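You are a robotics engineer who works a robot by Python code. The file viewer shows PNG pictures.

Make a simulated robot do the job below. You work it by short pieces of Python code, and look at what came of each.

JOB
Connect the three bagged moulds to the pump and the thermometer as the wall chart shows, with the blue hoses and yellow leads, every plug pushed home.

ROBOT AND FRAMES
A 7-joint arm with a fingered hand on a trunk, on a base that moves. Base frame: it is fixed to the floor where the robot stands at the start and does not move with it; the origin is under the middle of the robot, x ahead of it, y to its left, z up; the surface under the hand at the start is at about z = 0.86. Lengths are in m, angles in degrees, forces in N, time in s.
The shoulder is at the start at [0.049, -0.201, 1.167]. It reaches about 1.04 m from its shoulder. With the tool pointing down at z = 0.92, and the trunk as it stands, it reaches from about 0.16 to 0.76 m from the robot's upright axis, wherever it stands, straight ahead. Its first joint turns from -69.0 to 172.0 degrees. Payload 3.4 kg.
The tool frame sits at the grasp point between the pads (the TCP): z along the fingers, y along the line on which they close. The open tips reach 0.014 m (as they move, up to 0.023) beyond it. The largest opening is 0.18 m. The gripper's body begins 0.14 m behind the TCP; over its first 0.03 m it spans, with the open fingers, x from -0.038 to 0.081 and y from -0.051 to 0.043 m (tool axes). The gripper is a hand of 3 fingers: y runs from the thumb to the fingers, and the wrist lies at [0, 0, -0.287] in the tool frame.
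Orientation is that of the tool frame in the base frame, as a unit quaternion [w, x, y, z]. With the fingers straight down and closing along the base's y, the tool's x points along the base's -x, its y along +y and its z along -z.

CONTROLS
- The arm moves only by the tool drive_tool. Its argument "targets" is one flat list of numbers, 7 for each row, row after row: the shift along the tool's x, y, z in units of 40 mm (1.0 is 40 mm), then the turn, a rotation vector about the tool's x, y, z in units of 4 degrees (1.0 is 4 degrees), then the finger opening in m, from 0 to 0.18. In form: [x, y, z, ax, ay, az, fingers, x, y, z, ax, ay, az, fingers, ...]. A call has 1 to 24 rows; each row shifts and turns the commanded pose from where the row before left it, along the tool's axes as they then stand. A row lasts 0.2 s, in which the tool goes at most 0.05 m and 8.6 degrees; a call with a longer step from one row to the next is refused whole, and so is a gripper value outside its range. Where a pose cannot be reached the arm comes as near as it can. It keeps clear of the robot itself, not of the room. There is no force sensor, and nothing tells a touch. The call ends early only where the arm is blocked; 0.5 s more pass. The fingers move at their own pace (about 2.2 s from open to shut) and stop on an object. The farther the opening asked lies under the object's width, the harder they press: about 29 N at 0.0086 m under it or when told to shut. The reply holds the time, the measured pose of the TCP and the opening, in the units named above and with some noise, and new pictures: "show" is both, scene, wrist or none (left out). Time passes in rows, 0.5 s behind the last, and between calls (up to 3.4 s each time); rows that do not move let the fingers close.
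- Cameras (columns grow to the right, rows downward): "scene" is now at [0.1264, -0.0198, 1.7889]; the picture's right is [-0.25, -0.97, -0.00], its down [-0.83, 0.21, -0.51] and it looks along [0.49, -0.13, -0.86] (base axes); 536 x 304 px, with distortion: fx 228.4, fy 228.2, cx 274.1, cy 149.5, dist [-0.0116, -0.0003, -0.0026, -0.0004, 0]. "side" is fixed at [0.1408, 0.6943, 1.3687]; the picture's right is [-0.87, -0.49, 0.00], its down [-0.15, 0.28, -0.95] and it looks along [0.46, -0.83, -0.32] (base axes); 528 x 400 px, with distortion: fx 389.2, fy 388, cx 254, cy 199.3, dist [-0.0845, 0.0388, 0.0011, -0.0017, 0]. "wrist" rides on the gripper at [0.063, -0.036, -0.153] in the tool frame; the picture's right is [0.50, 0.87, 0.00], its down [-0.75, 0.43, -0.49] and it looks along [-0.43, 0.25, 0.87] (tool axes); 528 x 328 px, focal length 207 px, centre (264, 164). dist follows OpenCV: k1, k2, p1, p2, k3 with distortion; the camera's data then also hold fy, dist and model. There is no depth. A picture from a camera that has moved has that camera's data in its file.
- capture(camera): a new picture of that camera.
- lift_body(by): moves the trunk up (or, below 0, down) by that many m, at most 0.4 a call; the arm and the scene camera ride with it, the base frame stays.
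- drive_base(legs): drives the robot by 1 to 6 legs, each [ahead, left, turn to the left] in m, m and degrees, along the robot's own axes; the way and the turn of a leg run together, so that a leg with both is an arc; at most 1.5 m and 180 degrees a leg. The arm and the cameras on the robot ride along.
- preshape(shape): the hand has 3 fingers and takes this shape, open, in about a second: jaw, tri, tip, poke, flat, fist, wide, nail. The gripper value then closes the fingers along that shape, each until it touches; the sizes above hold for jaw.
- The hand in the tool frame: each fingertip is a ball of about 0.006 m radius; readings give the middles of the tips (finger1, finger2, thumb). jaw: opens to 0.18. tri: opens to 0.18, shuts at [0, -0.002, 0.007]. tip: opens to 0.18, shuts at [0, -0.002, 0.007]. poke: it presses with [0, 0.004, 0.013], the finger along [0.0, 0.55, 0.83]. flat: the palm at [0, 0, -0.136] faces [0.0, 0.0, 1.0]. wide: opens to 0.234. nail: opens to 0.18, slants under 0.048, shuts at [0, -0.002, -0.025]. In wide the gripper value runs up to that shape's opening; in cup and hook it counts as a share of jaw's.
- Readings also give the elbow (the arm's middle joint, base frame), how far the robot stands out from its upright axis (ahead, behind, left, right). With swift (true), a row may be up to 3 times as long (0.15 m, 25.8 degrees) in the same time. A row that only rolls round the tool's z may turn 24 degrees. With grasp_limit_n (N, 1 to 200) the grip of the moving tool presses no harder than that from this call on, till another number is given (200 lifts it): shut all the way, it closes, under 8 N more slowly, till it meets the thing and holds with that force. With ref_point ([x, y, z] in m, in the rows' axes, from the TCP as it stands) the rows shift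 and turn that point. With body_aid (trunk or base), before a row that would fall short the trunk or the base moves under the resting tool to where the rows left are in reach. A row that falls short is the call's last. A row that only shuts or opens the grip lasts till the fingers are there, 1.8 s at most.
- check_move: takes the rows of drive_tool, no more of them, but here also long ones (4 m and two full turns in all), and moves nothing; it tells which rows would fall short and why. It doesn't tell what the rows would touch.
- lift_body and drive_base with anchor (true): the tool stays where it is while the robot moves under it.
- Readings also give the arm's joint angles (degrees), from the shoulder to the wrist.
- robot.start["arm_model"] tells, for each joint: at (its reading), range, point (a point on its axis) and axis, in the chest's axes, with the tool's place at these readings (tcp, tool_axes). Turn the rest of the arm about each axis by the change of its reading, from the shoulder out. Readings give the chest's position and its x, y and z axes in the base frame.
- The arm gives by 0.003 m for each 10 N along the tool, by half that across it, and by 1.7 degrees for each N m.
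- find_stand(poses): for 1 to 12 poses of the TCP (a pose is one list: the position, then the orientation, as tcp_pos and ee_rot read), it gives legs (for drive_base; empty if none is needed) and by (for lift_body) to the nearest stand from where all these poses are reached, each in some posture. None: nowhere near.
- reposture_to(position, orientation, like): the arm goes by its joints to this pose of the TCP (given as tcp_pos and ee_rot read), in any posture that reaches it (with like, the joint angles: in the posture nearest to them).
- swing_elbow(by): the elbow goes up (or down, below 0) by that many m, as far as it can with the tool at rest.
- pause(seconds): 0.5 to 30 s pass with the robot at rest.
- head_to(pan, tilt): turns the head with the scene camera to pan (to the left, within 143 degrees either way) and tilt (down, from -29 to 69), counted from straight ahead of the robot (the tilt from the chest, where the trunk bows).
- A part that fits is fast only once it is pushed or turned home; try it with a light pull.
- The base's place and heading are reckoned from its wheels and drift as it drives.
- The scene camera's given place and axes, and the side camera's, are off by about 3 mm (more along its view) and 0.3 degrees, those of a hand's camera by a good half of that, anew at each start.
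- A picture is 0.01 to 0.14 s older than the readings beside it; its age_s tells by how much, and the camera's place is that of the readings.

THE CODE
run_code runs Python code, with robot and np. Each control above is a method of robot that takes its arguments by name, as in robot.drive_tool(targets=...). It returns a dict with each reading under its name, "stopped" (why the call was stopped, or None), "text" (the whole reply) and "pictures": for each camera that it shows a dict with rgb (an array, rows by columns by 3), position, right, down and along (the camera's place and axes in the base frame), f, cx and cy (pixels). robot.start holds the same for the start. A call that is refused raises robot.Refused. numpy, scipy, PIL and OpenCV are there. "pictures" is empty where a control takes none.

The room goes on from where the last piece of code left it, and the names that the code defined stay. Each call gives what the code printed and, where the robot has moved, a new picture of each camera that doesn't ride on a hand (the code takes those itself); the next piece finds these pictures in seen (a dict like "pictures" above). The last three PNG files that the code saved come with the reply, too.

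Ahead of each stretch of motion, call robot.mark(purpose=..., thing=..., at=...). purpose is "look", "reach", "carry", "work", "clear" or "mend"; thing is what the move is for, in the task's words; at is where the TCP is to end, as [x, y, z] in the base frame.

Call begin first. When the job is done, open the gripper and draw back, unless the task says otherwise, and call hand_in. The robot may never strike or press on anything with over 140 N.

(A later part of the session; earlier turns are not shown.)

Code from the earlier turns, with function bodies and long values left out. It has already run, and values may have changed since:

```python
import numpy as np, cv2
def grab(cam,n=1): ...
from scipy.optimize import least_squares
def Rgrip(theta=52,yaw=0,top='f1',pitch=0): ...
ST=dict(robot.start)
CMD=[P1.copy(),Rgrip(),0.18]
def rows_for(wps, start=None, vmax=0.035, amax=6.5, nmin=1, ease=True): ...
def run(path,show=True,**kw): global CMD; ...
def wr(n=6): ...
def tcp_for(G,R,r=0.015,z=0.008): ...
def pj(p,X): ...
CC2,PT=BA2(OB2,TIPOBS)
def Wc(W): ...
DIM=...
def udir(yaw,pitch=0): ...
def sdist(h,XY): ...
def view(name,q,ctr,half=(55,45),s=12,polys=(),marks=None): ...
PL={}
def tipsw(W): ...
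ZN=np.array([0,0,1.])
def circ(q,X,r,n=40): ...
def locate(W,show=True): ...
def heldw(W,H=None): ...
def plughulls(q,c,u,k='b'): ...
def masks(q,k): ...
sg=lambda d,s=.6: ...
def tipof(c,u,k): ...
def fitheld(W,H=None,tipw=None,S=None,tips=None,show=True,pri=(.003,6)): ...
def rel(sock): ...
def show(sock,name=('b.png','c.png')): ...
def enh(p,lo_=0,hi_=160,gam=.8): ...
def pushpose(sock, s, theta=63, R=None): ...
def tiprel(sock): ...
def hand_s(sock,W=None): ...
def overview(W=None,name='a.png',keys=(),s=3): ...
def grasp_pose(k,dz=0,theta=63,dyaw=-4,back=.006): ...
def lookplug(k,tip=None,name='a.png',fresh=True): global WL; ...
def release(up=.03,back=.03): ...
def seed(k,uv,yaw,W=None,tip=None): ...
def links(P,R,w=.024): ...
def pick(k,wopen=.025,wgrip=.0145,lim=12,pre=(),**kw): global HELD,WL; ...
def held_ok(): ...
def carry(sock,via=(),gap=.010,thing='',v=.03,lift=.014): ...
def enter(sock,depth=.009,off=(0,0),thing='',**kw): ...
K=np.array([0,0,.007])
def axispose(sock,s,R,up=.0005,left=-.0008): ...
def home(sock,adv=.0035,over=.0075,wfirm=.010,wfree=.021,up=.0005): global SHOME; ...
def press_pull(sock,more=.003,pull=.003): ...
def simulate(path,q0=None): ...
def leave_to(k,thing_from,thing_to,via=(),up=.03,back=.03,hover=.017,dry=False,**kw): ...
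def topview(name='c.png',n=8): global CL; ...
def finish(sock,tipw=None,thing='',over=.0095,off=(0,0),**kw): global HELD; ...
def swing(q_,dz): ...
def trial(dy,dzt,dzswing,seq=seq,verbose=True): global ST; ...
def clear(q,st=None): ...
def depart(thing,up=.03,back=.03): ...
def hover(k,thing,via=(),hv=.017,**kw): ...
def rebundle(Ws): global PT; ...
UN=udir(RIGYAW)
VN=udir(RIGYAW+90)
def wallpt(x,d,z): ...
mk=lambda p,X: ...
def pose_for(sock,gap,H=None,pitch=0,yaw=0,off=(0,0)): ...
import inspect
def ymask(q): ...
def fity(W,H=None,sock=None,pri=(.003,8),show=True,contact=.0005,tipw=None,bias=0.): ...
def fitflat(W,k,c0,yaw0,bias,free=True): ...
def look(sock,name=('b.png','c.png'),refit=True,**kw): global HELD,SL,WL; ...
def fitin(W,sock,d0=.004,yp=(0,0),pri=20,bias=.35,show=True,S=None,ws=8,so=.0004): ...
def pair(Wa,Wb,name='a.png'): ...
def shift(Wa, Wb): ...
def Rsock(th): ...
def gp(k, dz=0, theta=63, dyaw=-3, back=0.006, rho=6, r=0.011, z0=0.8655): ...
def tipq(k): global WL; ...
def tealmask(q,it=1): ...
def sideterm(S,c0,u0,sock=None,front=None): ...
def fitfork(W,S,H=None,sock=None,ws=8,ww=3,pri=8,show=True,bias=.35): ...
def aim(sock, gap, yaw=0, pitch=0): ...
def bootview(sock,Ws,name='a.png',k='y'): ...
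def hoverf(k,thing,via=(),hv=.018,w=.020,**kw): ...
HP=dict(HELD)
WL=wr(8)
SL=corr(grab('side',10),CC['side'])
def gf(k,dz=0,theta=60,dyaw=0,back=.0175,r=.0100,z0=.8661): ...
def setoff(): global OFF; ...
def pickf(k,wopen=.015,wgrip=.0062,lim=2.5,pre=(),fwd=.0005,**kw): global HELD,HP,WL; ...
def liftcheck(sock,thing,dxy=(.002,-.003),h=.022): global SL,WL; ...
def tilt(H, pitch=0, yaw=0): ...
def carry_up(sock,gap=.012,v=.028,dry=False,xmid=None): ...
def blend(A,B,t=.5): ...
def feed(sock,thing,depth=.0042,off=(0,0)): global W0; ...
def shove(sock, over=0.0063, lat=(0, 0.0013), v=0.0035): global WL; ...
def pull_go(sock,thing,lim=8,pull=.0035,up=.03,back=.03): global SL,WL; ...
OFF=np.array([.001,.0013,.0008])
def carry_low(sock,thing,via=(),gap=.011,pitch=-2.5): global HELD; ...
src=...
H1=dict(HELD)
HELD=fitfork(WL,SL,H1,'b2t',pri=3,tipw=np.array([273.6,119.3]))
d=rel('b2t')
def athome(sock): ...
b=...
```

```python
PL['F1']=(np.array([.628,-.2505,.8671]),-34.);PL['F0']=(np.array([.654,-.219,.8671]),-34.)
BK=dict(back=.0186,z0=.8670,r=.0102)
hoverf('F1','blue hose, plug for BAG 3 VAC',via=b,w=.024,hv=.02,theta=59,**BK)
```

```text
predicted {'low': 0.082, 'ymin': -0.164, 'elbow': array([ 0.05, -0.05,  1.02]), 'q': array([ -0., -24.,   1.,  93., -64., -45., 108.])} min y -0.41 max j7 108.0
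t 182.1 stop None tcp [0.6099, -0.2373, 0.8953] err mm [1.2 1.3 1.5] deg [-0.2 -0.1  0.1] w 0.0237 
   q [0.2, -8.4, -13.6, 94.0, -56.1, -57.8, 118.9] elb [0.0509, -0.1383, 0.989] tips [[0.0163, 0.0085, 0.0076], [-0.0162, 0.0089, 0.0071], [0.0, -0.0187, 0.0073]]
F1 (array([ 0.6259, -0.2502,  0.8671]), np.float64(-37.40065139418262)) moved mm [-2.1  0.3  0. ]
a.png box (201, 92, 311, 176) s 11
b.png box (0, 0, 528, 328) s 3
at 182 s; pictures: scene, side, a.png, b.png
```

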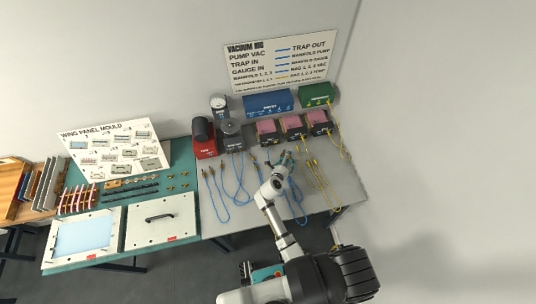

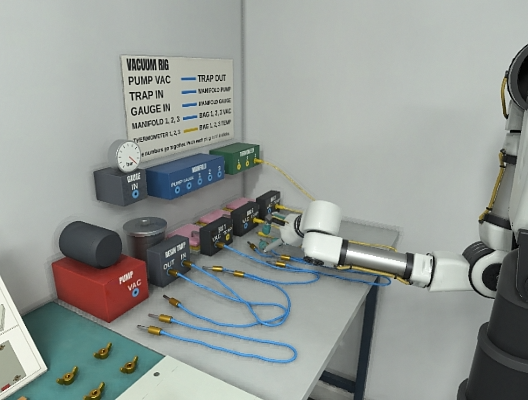

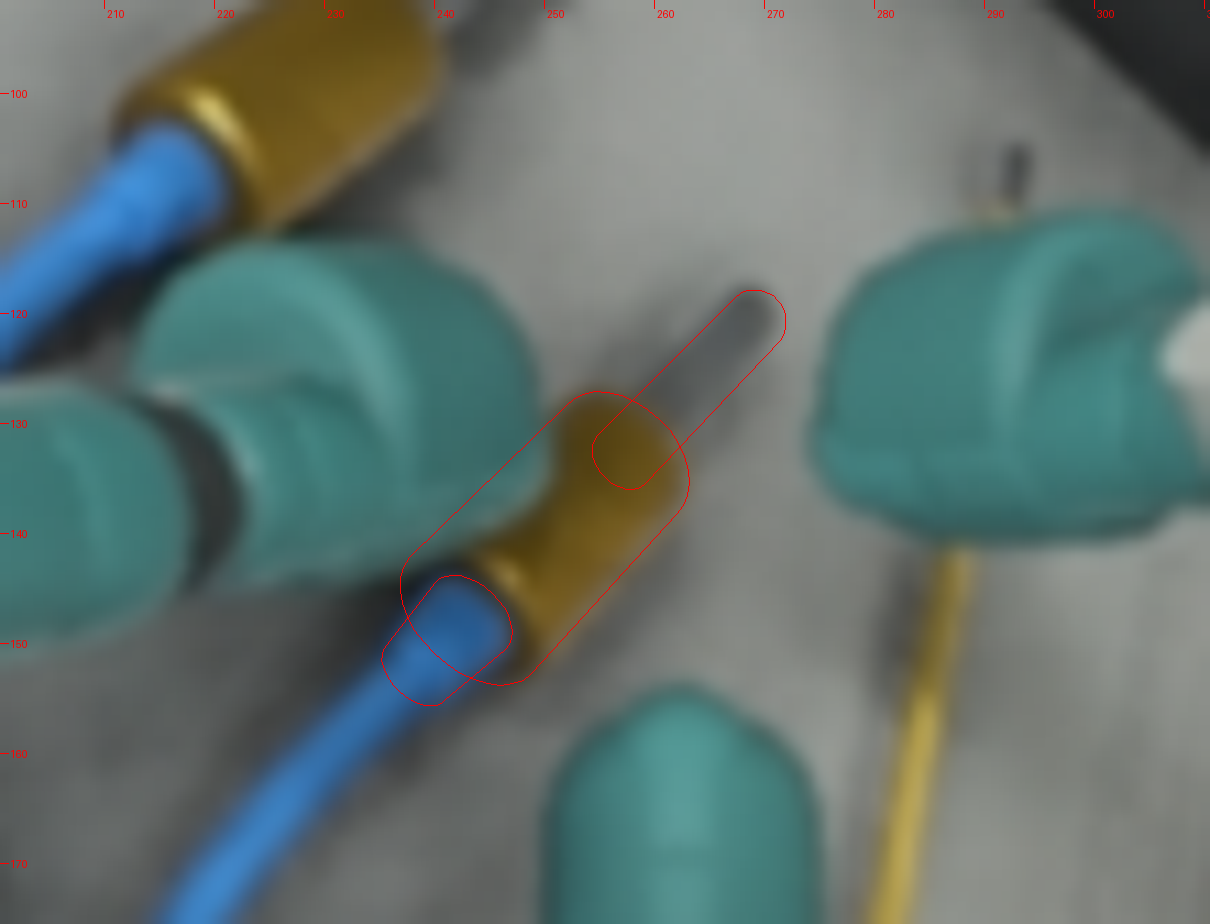

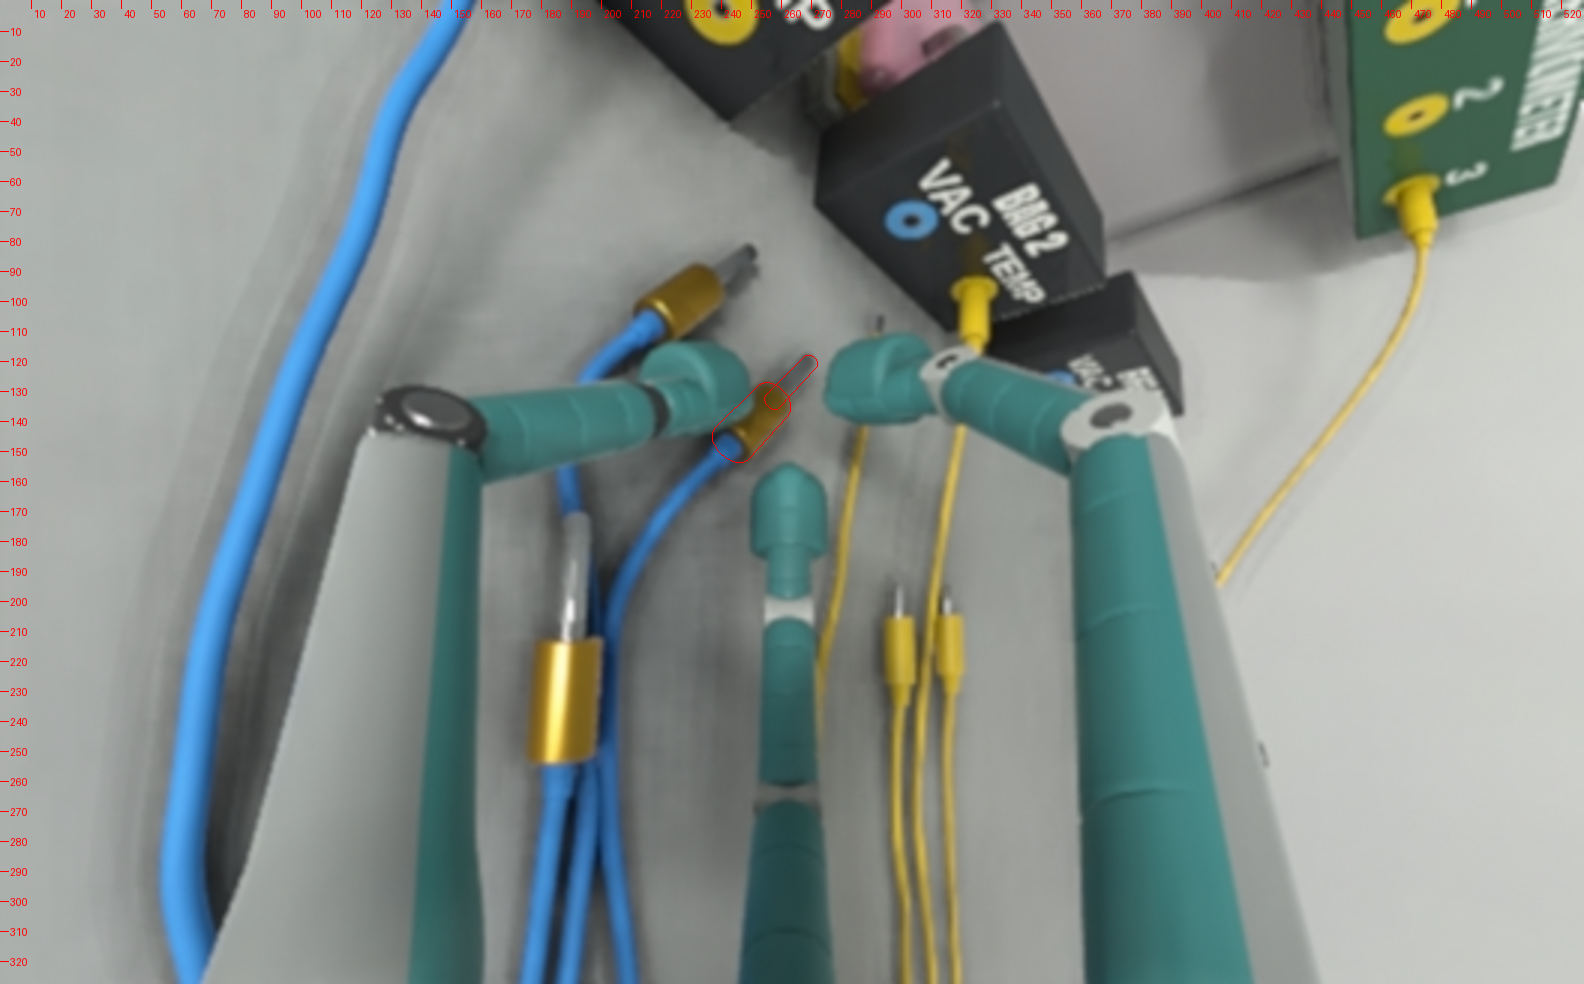

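```python
def links2(P,R,w):
    r=w/2+.006;out=[]
    for d,(a,b,rk,zk) in ((np.array([0,-1.,0]),(.018,-.020,.064,-.065)),(np.array([-.866,.5,0]),(.022,-.014,.060,-.064))):
        A=d*r+[0,0,.007];B=d*(r+a)+[0,0,b];C=d*(rk+(r-.016)*.6)+[0,0,zk]
        out.append((np.array([P+R@(A+(B-A)*t) for t in np.linspace(0,1,7)]+[P+R@(B+(C-B)*t) for t in np.linspace(0,1,11)[1:]]),np.r_[np.linspace(.006,.0085,7),np.full(10,.0085)]))
    return out
def roomcheck(k,w=.015,name='b.png',**kw):
    Pg,Rg=gf(k,**kw);Pg=Pg+OFF;q=Wc(WL);body,blue,occ=masks(q,'b');m=((blue>.6)|(ymask(q)>.7)&(body>.6))&~occ;m=cv2.erode(m.astype(np.uint8),np.ones((3,3),np.uint8))>0
    Y,X=np.nonzero(m);d=q['along']+np.outer((X-q['cx'])/q['f'],q['right'])+np.outer((Y-q['cy'])/q['f'],q['down']);ok=d[:,2]<-.05;d=d[ok];pts=q['position']+d*((.8635-q['position'][2])/d[:,2])[:,None]
    c,yaw=PL[k];u=udir(yaw);rel_=pts-c;own=(np.abs(rel_@np.cross(ZN,u))<.009)&(rel_@u>-.035);pts=pts[~own];pts[:,2]=.8625;polys=[]
    for nm,(L,rad) in zip(('thumb','f2'),links2(Pg,Rg,w)):
        D_=np.linalg.norm(L[:,None]-pts[None],axis=2).min(1)-rad-.0025;i=D_.argmin();print(nm,'least room %.1f mm at link point %d'%(D_[i]*1e3,i),L[i].round(3))
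        G=L.copy();G[:,2]=.8635;h=pj(q,G);polys.append(np.r_[h,h[::-1]])
    view(name,q,(230,190),(130,110),5,polys=polys)
PL['F1']=(PL['F1'][0],-36.7);setoff()
roomcheck('F1',theta=59,**BK)
```

```text
OFF [1.3838 1.4849 1.5388]
thumb least room 3.0 mm at link point 7 [ 0.602 -0.195  0.873]
f2 least room 8.9 mm at link point 2 [ 0.593 -0.248  0.866]
b.png box (100, 80, 360, 300) s 5
at 182 s; pictures: b.png
```

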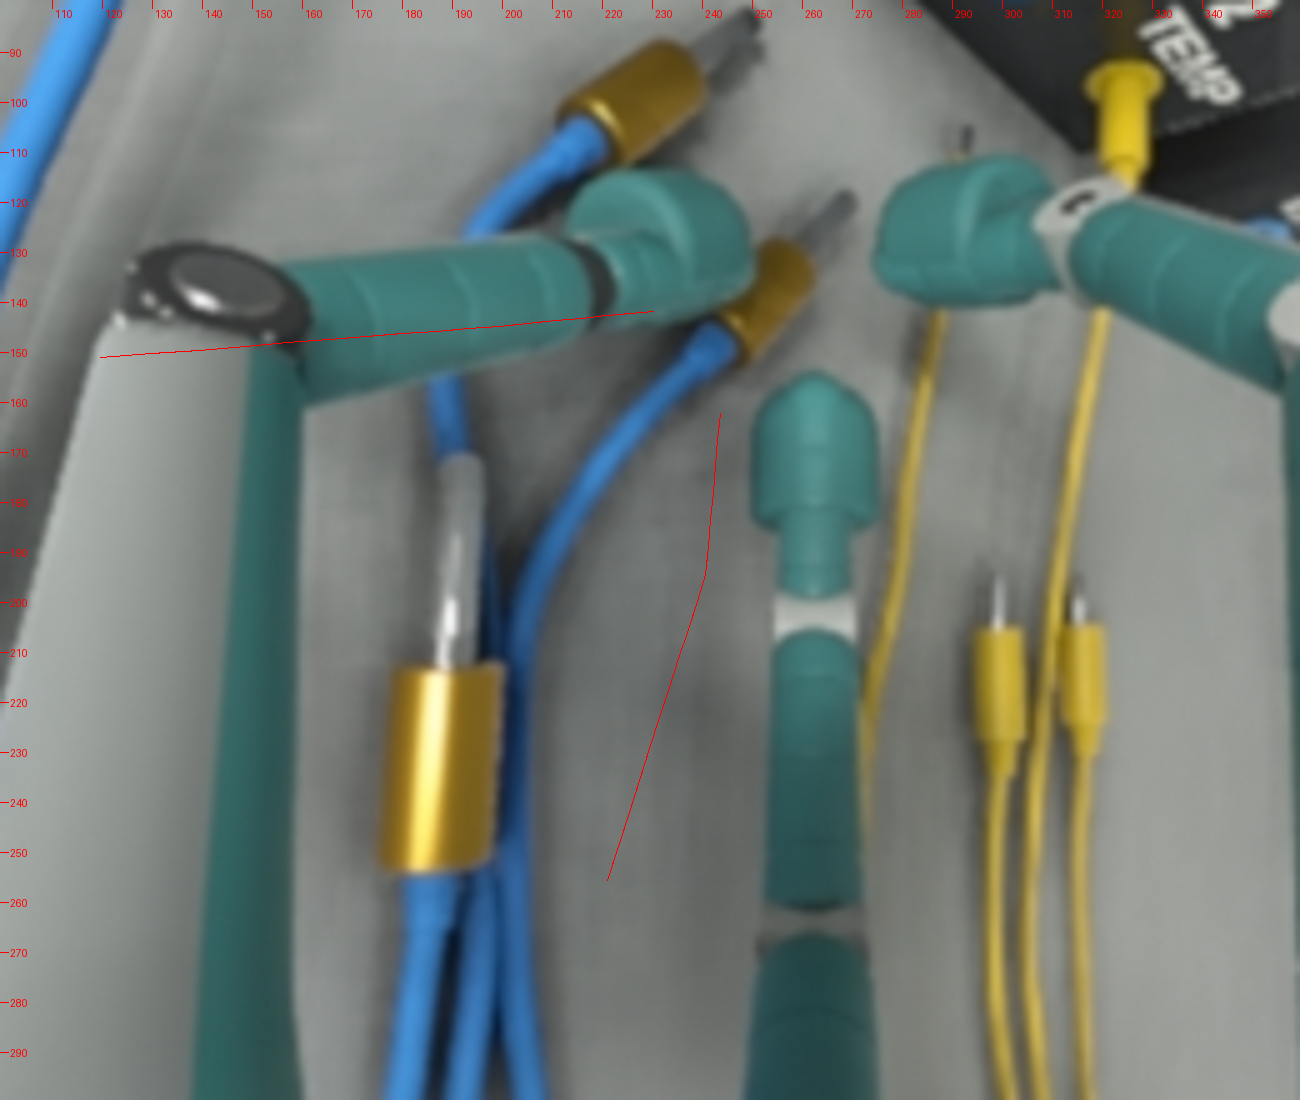

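```python
if pickf('F1',wopen=.017,wgrip=.0072,lim=3,theta=60,**BK):
    Wt=WL;liftcheck('b3v','blue hose, plug for BAG 3 VAC',dxy=(0,-.006));pair(Wt,WL,'b.png')
```

```text
t 183.4 stop None tcp [0.6079, -0.2371, 0.8762] err mm [1.1 1.4 1.8] deg [-0.2 -0.1  0. ] w 0.0163 
   q [0.3, -9.1, -13.2, 89.2, -61.3, -56.8, 125.8] elb [0.0539, -0.1344, 0.9895] tips [[0.0128, 0.0069, 0.0072], [-0.0118, 0.0069, 0.0067], [0.0004, -0.0137, 0.0068]]
t 184.2 stop None tcp [0.6074, -0.2382, 0.8743] err mm [0.6 0.3 0.9] deg [-0.3  0.   0.1] w 0.0097 
   q [0.3, -9.0, -13.2, 89.1, -61.3, -56.7, 125.9] elb [0.0527, -0.1347, 0.9929] tips [[0.0084, 0.0044, 0.0062], [-0.0079, 0.0053, 0.0066], [0.0001, -0.01, 0.0068]]
rings {'t2': (-0.0, 0.0, 1.0), 'b3v': (0.1, -0.0, 1.0), 'b2v': (-0.0, 0.0, 1.02)}
fit-cmd mm [1.2 0.5 1.7] deg [-0.2  -0.02  0.1 ]
along [-11.6 -18.  -18.2] left [-0.4 -9.4  7.8] z [880.2 868.2 867.4]
a.png box (225, 100, 305, 170) s 12
held c [ 4.   1.3 23.2] [0.43  0.25  0.867] hand z 0.8750989073492841
t 185.8 stop None tcp [0.6072, -0.2452, 0.8968] err mm [ 0.4 -0.7  1.4] deg [-0.2 -0.   0.1] w 0.0088 
   q [0.4, -9.4, -12.7, 92.6, -59.4, -58.2, 121.7] elb [0.0519, -0.1303, 0.9901] tips [[0.0045, 0.0032, 0.0045], [-0.0079, 0.0053, 0.0066], [0.0007, -0.009, 0.0055]]
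rings {'t2': (0.1, -0.0, 1.0), 'b3v': (-0.0, -0.1, 1.02), 'b2v': (-0.1, -0.0, 1.02)}
fit-cmd mm [1.3 0.4 1.2] deg [-0.16 -0.01  0.14]
a.png box (225, 98, 305, 168) s 14
at 186 s; pictures: scene, side, a.png, b.png
```

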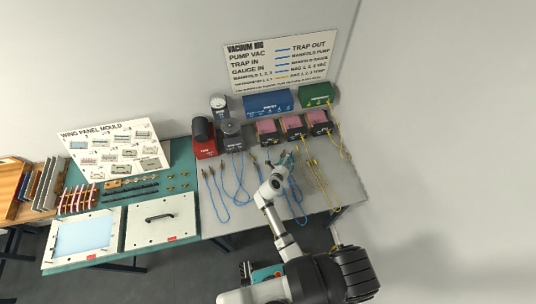

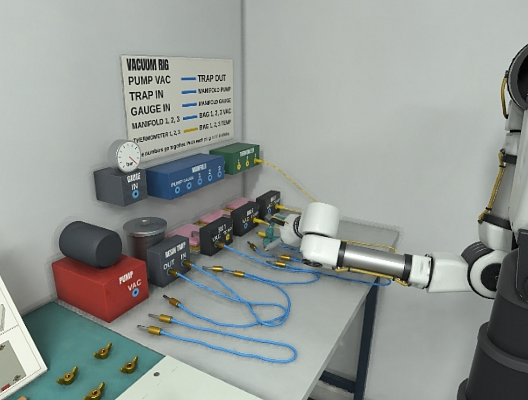

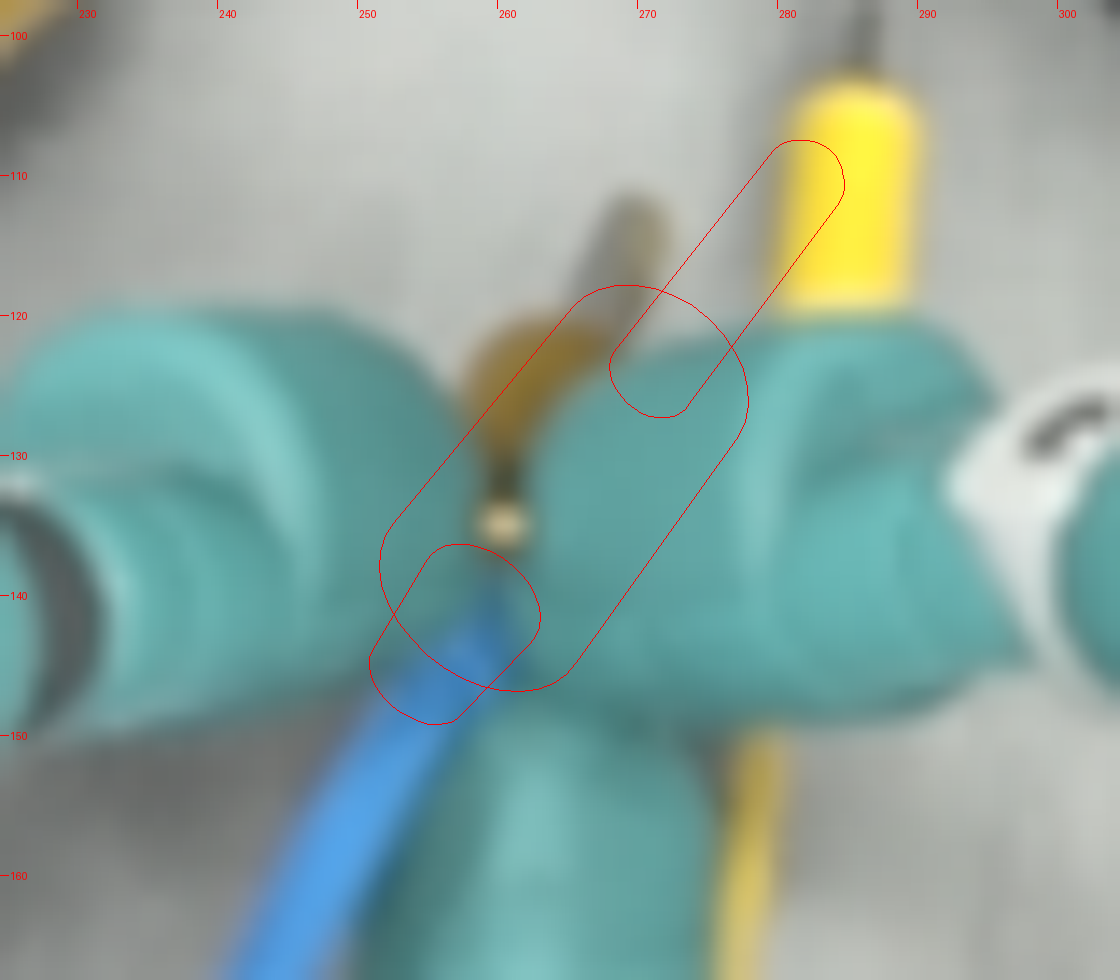

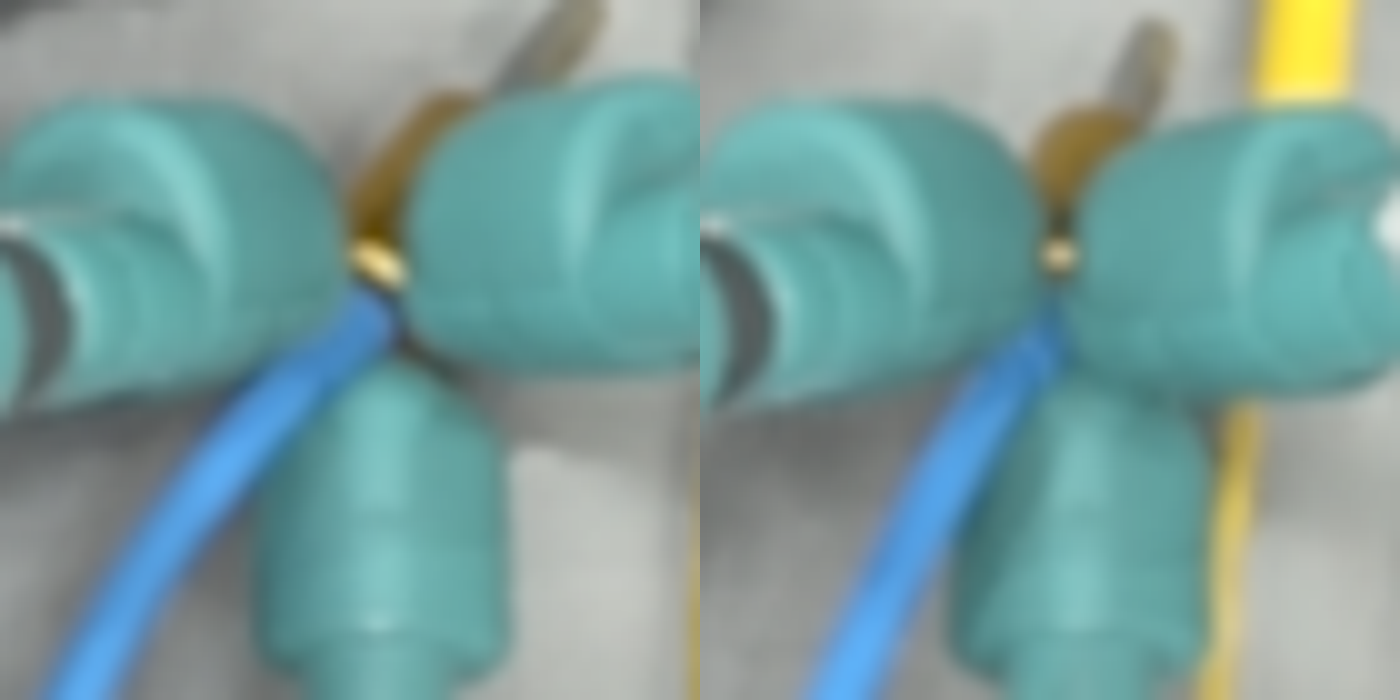

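```python
def sideterm_b(S,c0,u0,sock=None,front=.001):
    I=S['f32'];Yv=np.maximum(I[...,0]*.7+I[...,1]*.3-I[...,2],-3);D=DIM['b'];uv=pj(S,c0)[0].astype(int);Y,X=np.mgrid[uv[1]-14:uv[1]+15,uv[0]-16:uv[0]+17];XY=np.c_[X.ravel(),Y.ravel()].astype(float)
    hs=plughulls(S,c0,u0,'b');sel=sdist(hs[0],XY)<2.6
    e=pj(S,[c0+u0*front,c0+u0*.02]);dn=(e[1]-e[0])/np.linalg.norm(e[1]-e[0]);sel&=((XY-e[0])@dn>0)
    XY=XY[sel];y=Yv[Y,X].ravel()[sel];o=np.array([[a,b] for a in np.arange(-2,2.1,.5) for b in np.arange(-2,2.1,.5)]);wt=np.exp(-(o**2).sum(1)/2/.9**2);wt/=wt.sum();XYo=(XY[:,None]+o).reshape(-1,2)
    def term(c,u):
        a=sg(sdist(plughulls(S,c,u,'b')[0],XYo),.15).reshape(len(XY),-1)@wt
        A=np.c_[a,np.ones_like(a)];k=np.linalg.lstsq(A,y,rcond=None)[0];return (A@k-y)/max(y.max(),10)
    return term
def fitforkb(W,H=None,tipw=None,S=None,tips=None,ws=5,pri=10,show=True):
    H=H or HELD;D=DIM['b'];q=Wc(W);c0,u0=heldw(W,H);body,blue,occ=masks(q,'b');LB=.0186
    v0=np.cross(ZN,u0);v0/=np.linalg.norm(v0);w0=np.cross(u0,v0);b0=c0-u0*LB;P,R=W['fit']
    def pose(x):
        u=u0+v0*x[3]+w0*x[4];u=u/np.linalg.norm(u);return b0+x[0]*u0+x[1]*v0+x[2]*w0+u*LB,u
    Y,X=np.mgrid[90:190,220:310];XY0=np.c_[X.ravel(),Y.ravel()].astype(float);x=np.zeros(5);ok=~occ[Y,X].ravel();lt=D['L']/2+D['PL']-D['PR']
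    pr=lambda x:np.r_[x[:3]/[.0012,.0007,.0009],x[3:]/np.radians(pri)]
    def tp(c,u): return np.r_[(pj(q,c+u*lt)[0]-tipw)/.3 if tipw is not None else [],(pj(S,c+u*lt)[0]-tips)/.3 if tips is not None else []]
    if tipw is not None: x=least_squares(lambda x:np.r_[pr(x),tp(*pose(x))],x,x_scale=[.001]*3+[.02]*2).x
    for it in range(2):
        c,u=pose(x);hs=plughulls(q,c,u,'b');sel=(np.minimum(sdist(hs[0],XY0),sdist(hs[2],XY0))<3)&ok
        e=pj(q,[c-u*(D['L']/2+D['BL']*.8),c]);dn=(e[1]-e[0])/np.linalg.norm(e[1]-e[0]);sel&=((XY0-e[0])@dn>0)
        XY=XY0[sel];mb=body[Y,X].ravel()[sel];ml=blue[Y,X].ravel()[sel];st=sideterm_b(S,c,u) if S and ws else None
        def f(x):
            c,u=pose(x);hs=plughulls(q,c,u,'b');a=sg(sdist(hs[0],XY),.7);b=sg(sdist(hs[2],XY),.7)
            return np.r_[(a*(1-b)-mb)*1.,(b-ml)*.7,pr(x),tp(c,u),st(c,u)*ws if st else []]
        s=least_squares(f,x,x_scale=[.001]*3+[.02]*2);x=s.x
    c,u=pose(x);Hn=dict(c=R.T@(c-P),u=R.T@u,k='b');C=np.linalg.inv(s.jac.T@s.jac);l=LB+D['L']/2+D['PL'];A=np.array([[1,0,0,0,0],[0,1,0,l,0],[0,0,1,0,l]]);t=tipsw(W)-c
    if show: print('dx',(x[:3]*1e3).round(1),np.degrees(x[3:]).round(1),'tip sd',(np.sqrt(np.diag(A@C@A.T))*1e3).round(2),'tool c',(Hn['c']*1e3).round(1),Hn['u'].round(3),'tips along',(t@u*1e3).round(1),'dist',(np.linalg.norm(t-np.outer(t@u,u),axis=1)*1e3).round(1))
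    return Hn
HELD=fitforkb(WL,HP,tipw=np.array([269.5,114.3]),pri=20);cw,uw=heldw(WL);print('tip z',tipof(cw,uw,'b'),'pitch',np.degrees(np.arcsin(uw[2])),'yaw',np.degrees(np.arctan2(uw[1],uw[0])))
view('a.png',enh(Wc(WL),0,200),(265,133),(40,35),14,polys=plughulls(Wc(WL),cw,uw,'b'))
Pp,Rp=pose_for('b3v',.011);print(Pp,np.degrees(np.arccos(-Rp[2,2])),clear(simulate(rows_for([(Pp,Rp,.007)]))[-1]))
```

```text
dx [ 0.  -0.4  0.3] [  2.  -14.6] tip sd [1.07 0.5  0.89] tool c [ 0.6 -0.8 24.8] [0.249 0.106 0.963] tips along [-18.2 -19.  -19.5] dist [10.7  9.   7.8]
tip z [ 0.6601 -0.2796  0.8738] pitch -14.307894144313536 yaw -34.66096034167377
a.png box (225, 98, 305, 168) s 14
[ 0.6469 -0.4608  0.8978] 74.40842601691584 {'low': 0.007, 'ymin': -0.509, 'elbow': array([ 0.02, -0.39,  1.03]), 'q': array([ -6.,  30.,  -4.,  84., -23.,  -4., 114.])}
at 186 s; pictures: a.png
```

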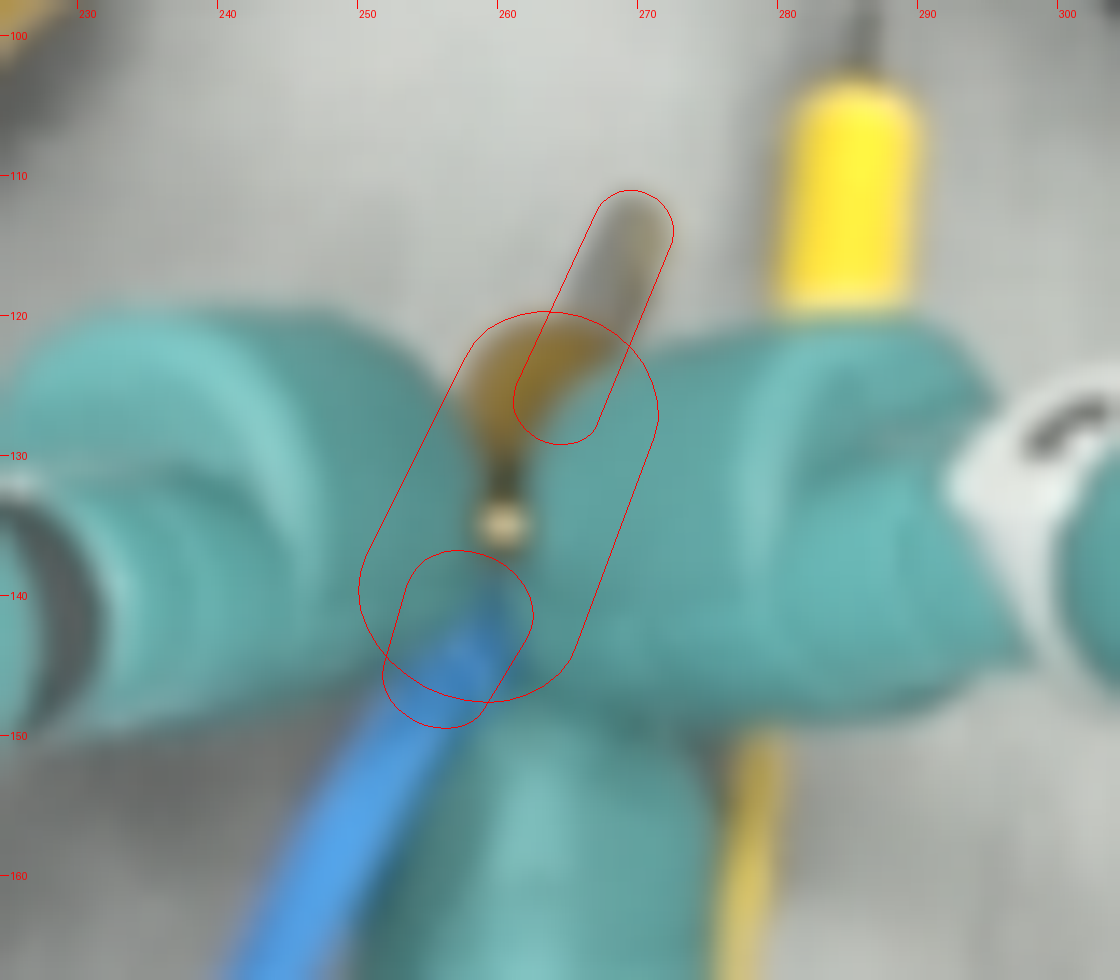

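```python
robot.mark(purpose='mend',thing='blue hose, plug for BAG 3 VAC',at=(CMD[0]-[0,0,.02]).tolist())
P1=CMD[0]-[0,0,.0205];R=CMD[1]
run(rows_for([(P1,R,CMD[2],.006)])+[(P1+[0,0,.002],R,.025),(P1+[0,0,.003],R,.025)])
PL['F1']=(PL['F1'][0]+[0,-.006,0],-35.5);lookplug('F1');print(WL['fit'][0]-CMD[0],tipsw(WL))
```

```text
t 187.5 stop None tcp [0.6076, -0.2436, 0.8798] err mm [0.8 0.9 1.9] deg [-0.2 -0.   0.1] w 0.0267 
   q [0.2, -9.1, -12.4, 90.0, -60.6, -56.4, 124.5] elb [0.0543, -0.1352, 0.99] tips [[0.0159, 0.0098, 0.0072], [-0.0162, 0.0096, 0.0072], [0.0004, -0.0197, 0.0067]]
F1 (array([ 0.6288, -0.2581,  0.8671]), np.float64(-36.302297743172616)) moved mm [ 2.9 -1.8  0. ]
a.png box (214, 83, 324, 167) s 11
[0.0015 0.001  0.0012] [[ 0.6205 -0.2532  0.8917]
 [ 0.5998 -0.2577  0.8676]
 [ 0.6194 -0.2303  0.8675]]
at 188 s; pictures: scene, side, a.png
```

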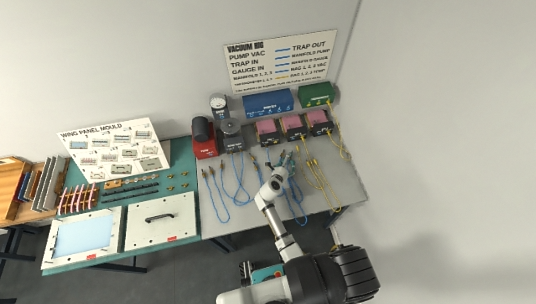

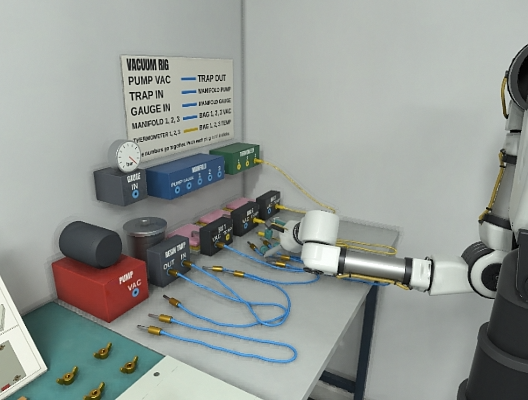

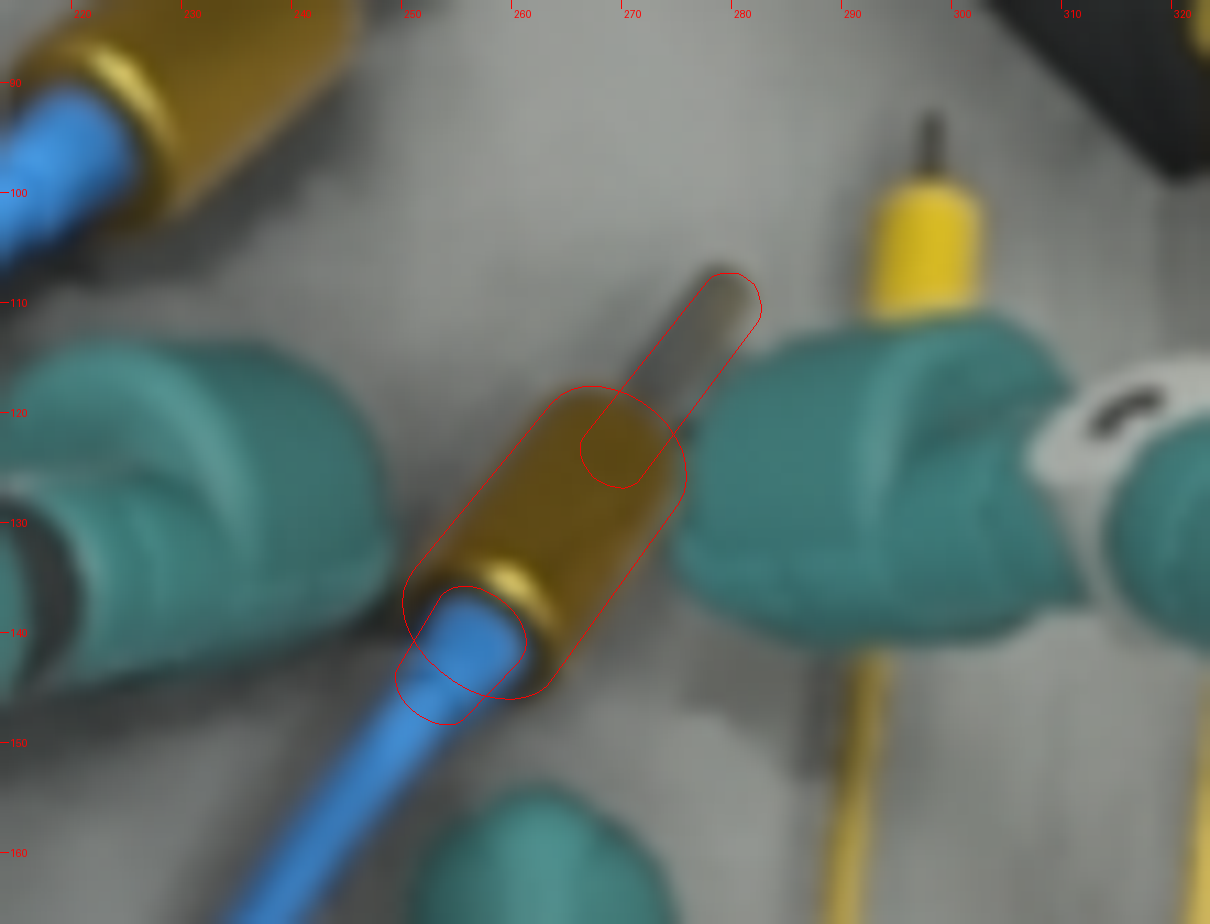

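```python
import inspect
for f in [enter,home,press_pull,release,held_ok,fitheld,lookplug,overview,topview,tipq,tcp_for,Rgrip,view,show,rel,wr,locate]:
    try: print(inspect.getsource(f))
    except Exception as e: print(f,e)
print(K)
```

```text
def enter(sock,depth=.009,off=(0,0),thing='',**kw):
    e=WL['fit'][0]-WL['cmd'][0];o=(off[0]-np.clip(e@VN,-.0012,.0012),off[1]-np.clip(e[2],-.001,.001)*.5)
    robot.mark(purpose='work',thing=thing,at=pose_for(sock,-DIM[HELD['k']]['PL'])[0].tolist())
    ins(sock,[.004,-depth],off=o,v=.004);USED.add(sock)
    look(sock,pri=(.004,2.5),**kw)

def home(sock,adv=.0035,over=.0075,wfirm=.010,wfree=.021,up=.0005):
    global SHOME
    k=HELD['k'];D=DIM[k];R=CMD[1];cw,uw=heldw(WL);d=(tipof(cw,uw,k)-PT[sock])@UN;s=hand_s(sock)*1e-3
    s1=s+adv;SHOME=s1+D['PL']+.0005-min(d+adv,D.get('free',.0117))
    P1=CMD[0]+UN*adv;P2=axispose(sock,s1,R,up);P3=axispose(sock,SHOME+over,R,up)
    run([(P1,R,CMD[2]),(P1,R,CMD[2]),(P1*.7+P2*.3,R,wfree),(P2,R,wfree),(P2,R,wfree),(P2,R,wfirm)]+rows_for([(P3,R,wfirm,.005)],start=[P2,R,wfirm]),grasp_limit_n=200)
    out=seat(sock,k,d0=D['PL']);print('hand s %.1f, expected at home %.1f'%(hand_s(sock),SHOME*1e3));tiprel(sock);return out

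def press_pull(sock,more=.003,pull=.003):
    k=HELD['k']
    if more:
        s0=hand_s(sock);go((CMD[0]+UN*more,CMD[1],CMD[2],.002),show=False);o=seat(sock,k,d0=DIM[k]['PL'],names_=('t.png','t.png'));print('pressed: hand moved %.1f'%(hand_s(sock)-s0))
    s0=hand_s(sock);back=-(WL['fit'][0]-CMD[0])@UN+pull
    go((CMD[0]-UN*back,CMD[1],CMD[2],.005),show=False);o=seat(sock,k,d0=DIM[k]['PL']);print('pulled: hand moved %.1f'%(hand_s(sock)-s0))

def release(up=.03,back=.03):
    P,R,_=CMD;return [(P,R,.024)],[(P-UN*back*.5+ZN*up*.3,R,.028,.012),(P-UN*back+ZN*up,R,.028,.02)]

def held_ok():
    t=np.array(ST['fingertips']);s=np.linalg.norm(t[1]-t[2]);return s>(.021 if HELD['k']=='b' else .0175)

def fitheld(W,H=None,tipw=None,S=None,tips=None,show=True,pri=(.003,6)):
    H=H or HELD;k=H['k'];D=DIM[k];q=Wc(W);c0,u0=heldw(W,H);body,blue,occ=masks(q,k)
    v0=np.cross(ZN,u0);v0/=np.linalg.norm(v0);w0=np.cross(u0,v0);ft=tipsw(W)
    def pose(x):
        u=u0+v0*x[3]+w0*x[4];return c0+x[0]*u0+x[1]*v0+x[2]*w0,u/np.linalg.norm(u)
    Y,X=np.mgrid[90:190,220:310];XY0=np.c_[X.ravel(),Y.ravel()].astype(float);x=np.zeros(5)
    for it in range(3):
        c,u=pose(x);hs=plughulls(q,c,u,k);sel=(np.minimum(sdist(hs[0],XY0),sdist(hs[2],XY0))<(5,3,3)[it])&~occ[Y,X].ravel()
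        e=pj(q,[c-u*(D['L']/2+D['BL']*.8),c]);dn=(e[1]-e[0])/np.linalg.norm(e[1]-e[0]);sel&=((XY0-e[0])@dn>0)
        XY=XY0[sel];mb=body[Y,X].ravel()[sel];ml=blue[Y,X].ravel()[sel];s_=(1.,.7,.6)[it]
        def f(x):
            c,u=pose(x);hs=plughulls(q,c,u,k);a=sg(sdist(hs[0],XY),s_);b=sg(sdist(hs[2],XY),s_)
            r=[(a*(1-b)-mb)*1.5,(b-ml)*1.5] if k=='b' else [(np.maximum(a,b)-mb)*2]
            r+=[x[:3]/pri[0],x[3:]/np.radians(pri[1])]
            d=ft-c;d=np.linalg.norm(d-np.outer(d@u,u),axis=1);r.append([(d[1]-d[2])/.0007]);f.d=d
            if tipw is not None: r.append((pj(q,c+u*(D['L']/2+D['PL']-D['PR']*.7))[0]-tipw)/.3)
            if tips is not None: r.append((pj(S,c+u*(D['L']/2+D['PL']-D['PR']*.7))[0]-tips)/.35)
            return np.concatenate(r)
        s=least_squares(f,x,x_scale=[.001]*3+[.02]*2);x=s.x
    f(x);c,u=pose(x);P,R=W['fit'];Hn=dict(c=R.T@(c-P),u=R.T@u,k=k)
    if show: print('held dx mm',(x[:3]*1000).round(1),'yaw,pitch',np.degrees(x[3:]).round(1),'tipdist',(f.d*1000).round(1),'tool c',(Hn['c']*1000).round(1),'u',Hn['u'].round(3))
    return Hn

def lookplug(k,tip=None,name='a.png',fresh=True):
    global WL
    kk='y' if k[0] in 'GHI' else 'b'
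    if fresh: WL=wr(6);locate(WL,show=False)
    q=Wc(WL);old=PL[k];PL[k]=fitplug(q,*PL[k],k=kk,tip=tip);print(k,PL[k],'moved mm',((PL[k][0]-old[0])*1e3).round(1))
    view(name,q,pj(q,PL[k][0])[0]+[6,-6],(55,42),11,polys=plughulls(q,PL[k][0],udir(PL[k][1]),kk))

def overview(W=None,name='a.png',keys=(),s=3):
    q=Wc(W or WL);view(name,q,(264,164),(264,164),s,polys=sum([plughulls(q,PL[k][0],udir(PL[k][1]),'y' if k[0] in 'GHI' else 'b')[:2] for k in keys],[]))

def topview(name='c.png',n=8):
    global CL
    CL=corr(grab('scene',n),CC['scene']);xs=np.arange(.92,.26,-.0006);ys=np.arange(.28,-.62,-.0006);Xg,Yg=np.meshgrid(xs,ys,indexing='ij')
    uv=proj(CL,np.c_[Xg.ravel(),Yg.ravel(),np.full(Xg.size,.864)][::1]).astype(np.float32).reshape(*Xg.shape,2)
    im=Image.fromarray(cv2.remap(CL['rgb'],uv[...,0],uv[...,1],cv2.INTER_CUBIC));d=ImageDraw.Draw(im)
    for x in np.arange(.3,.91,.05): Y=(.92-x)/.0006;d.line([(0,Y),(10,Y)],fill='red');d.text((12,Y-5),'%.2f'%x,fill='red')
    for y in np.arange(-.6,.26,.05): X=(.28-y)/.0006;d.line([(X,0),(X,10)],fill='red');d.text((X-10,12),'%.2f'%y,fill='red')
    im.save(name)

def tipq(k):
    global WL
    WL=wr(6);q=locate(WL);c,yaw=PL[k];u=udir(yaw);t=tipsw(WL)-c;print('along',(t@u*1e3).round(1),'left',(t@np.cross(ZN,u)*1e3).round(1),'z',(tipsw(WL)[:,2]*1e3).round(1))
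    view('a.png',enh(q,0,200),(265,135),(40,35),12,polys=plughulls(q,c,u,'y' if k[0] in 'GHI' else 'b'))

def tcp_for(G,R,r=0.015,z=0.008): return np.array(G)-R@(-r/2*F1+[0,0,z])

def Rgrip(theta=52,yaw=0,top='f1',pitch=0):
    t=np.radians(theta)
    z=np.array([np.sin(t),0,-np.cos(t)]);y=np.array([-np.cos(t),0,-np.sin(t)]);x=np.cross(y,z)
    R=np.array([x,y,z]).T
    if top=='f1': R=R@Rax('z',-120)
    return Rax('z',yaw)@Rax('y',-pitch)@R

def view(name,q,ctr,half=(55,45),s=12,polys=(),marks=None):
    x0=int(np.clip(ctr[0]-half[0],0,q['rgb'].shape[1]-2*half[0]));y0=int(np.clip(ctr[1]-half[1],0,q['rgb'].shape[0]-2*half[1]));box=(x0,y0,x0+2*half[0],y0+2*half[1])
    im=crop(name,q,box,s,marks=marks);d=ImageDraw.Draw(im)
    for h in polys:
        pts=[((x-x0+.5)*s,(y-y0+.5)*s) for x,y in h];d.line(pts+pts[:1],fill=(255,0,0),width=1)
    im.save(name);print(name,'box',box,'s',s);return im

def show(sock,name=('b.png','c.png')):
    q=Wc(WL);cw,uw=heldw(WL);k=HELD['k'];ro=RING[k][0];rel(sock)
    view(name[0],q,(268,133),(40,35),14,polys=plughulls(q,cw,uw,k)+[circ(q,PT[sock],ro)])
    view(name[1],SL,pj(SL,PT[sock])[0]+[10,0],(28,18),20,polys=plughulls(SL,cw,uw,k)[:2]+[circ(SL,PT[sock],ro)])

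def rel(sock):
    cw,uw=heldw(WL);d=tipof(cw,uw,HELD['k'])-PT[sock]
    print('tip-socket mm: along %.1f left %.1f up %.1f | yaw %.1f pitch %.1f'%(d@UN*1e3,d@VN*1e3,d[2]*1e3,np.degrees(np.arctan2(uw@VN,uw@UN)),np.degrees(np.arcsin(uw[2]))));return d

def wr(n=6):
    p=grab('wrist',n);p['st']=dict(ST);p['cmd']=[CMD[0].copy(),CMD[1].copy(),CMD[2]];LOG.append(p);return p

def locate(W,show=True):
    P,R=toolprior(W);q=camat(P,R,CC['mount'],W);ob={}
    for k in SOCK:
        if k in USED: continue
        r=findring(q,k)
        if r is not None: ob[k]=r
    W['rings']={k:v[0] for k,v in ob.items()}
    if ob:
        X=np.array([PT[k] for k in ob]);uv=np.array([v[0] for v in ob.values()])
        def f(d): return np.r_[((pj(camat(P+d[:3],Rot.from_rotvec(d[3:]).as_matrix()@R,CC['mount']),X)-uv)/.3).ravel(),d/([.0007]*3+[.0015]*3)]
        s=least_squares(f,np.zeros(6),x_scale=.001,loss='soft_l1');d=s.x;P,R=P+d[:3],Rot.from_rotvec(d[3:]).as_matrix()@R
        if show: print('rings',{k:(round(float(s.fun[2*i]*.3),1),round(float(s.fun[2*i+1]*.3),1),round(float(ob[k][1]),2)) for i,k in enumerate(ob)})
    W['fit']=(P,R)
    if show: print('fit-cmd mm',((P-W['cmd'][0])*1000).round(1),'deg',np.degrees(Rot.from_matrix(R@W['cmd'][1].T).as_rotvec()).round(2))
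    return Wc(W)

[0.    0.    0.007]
at 188 s; pictures: none, as the robot has not moved
```

```python
from PIL import Image
WL=wr(8);q=locate(WL)
Image.fromarray(np.clip(q['rgb'],0,255).astype(np.uint8)).resize((1584,984),Image.BICUBIC).save('a.png')
S=grab('side',8);Image.fromarray(np.clip(S['rgb'],0,255).astype(np.uint8)).resize((1584,1200),Image.BICUBIC).save('b.png')
S=grab('scene',8);Image.fromarray(np.clip(S['rgb'],0,255).astype(np.uint8)).resize((1608,912),Image.BICUBIC).save('c.png')
print(ST['fingertips'],ST['tcp_pos'],ST['width'])
```

```text
rings {'t2': (-0.1, 0.0, 1.0), 'b3v': (0.0, -0.1, 1.02), 'b2v': (0.0, 0.1, 1.03)}
fit-cmd mm [1.5 1.  1.2] deg [-0.16  0.    0.11]
[[0.0159, 0.0098, 0.0072], [-0.0162, 0.0096, 0.0072], [0.0004, -0.0197, 0.0067]] [0.6076, -0.2436, 0.8798] 0.0267
at 188 s; pictures: a.png, b.png, c.png
```

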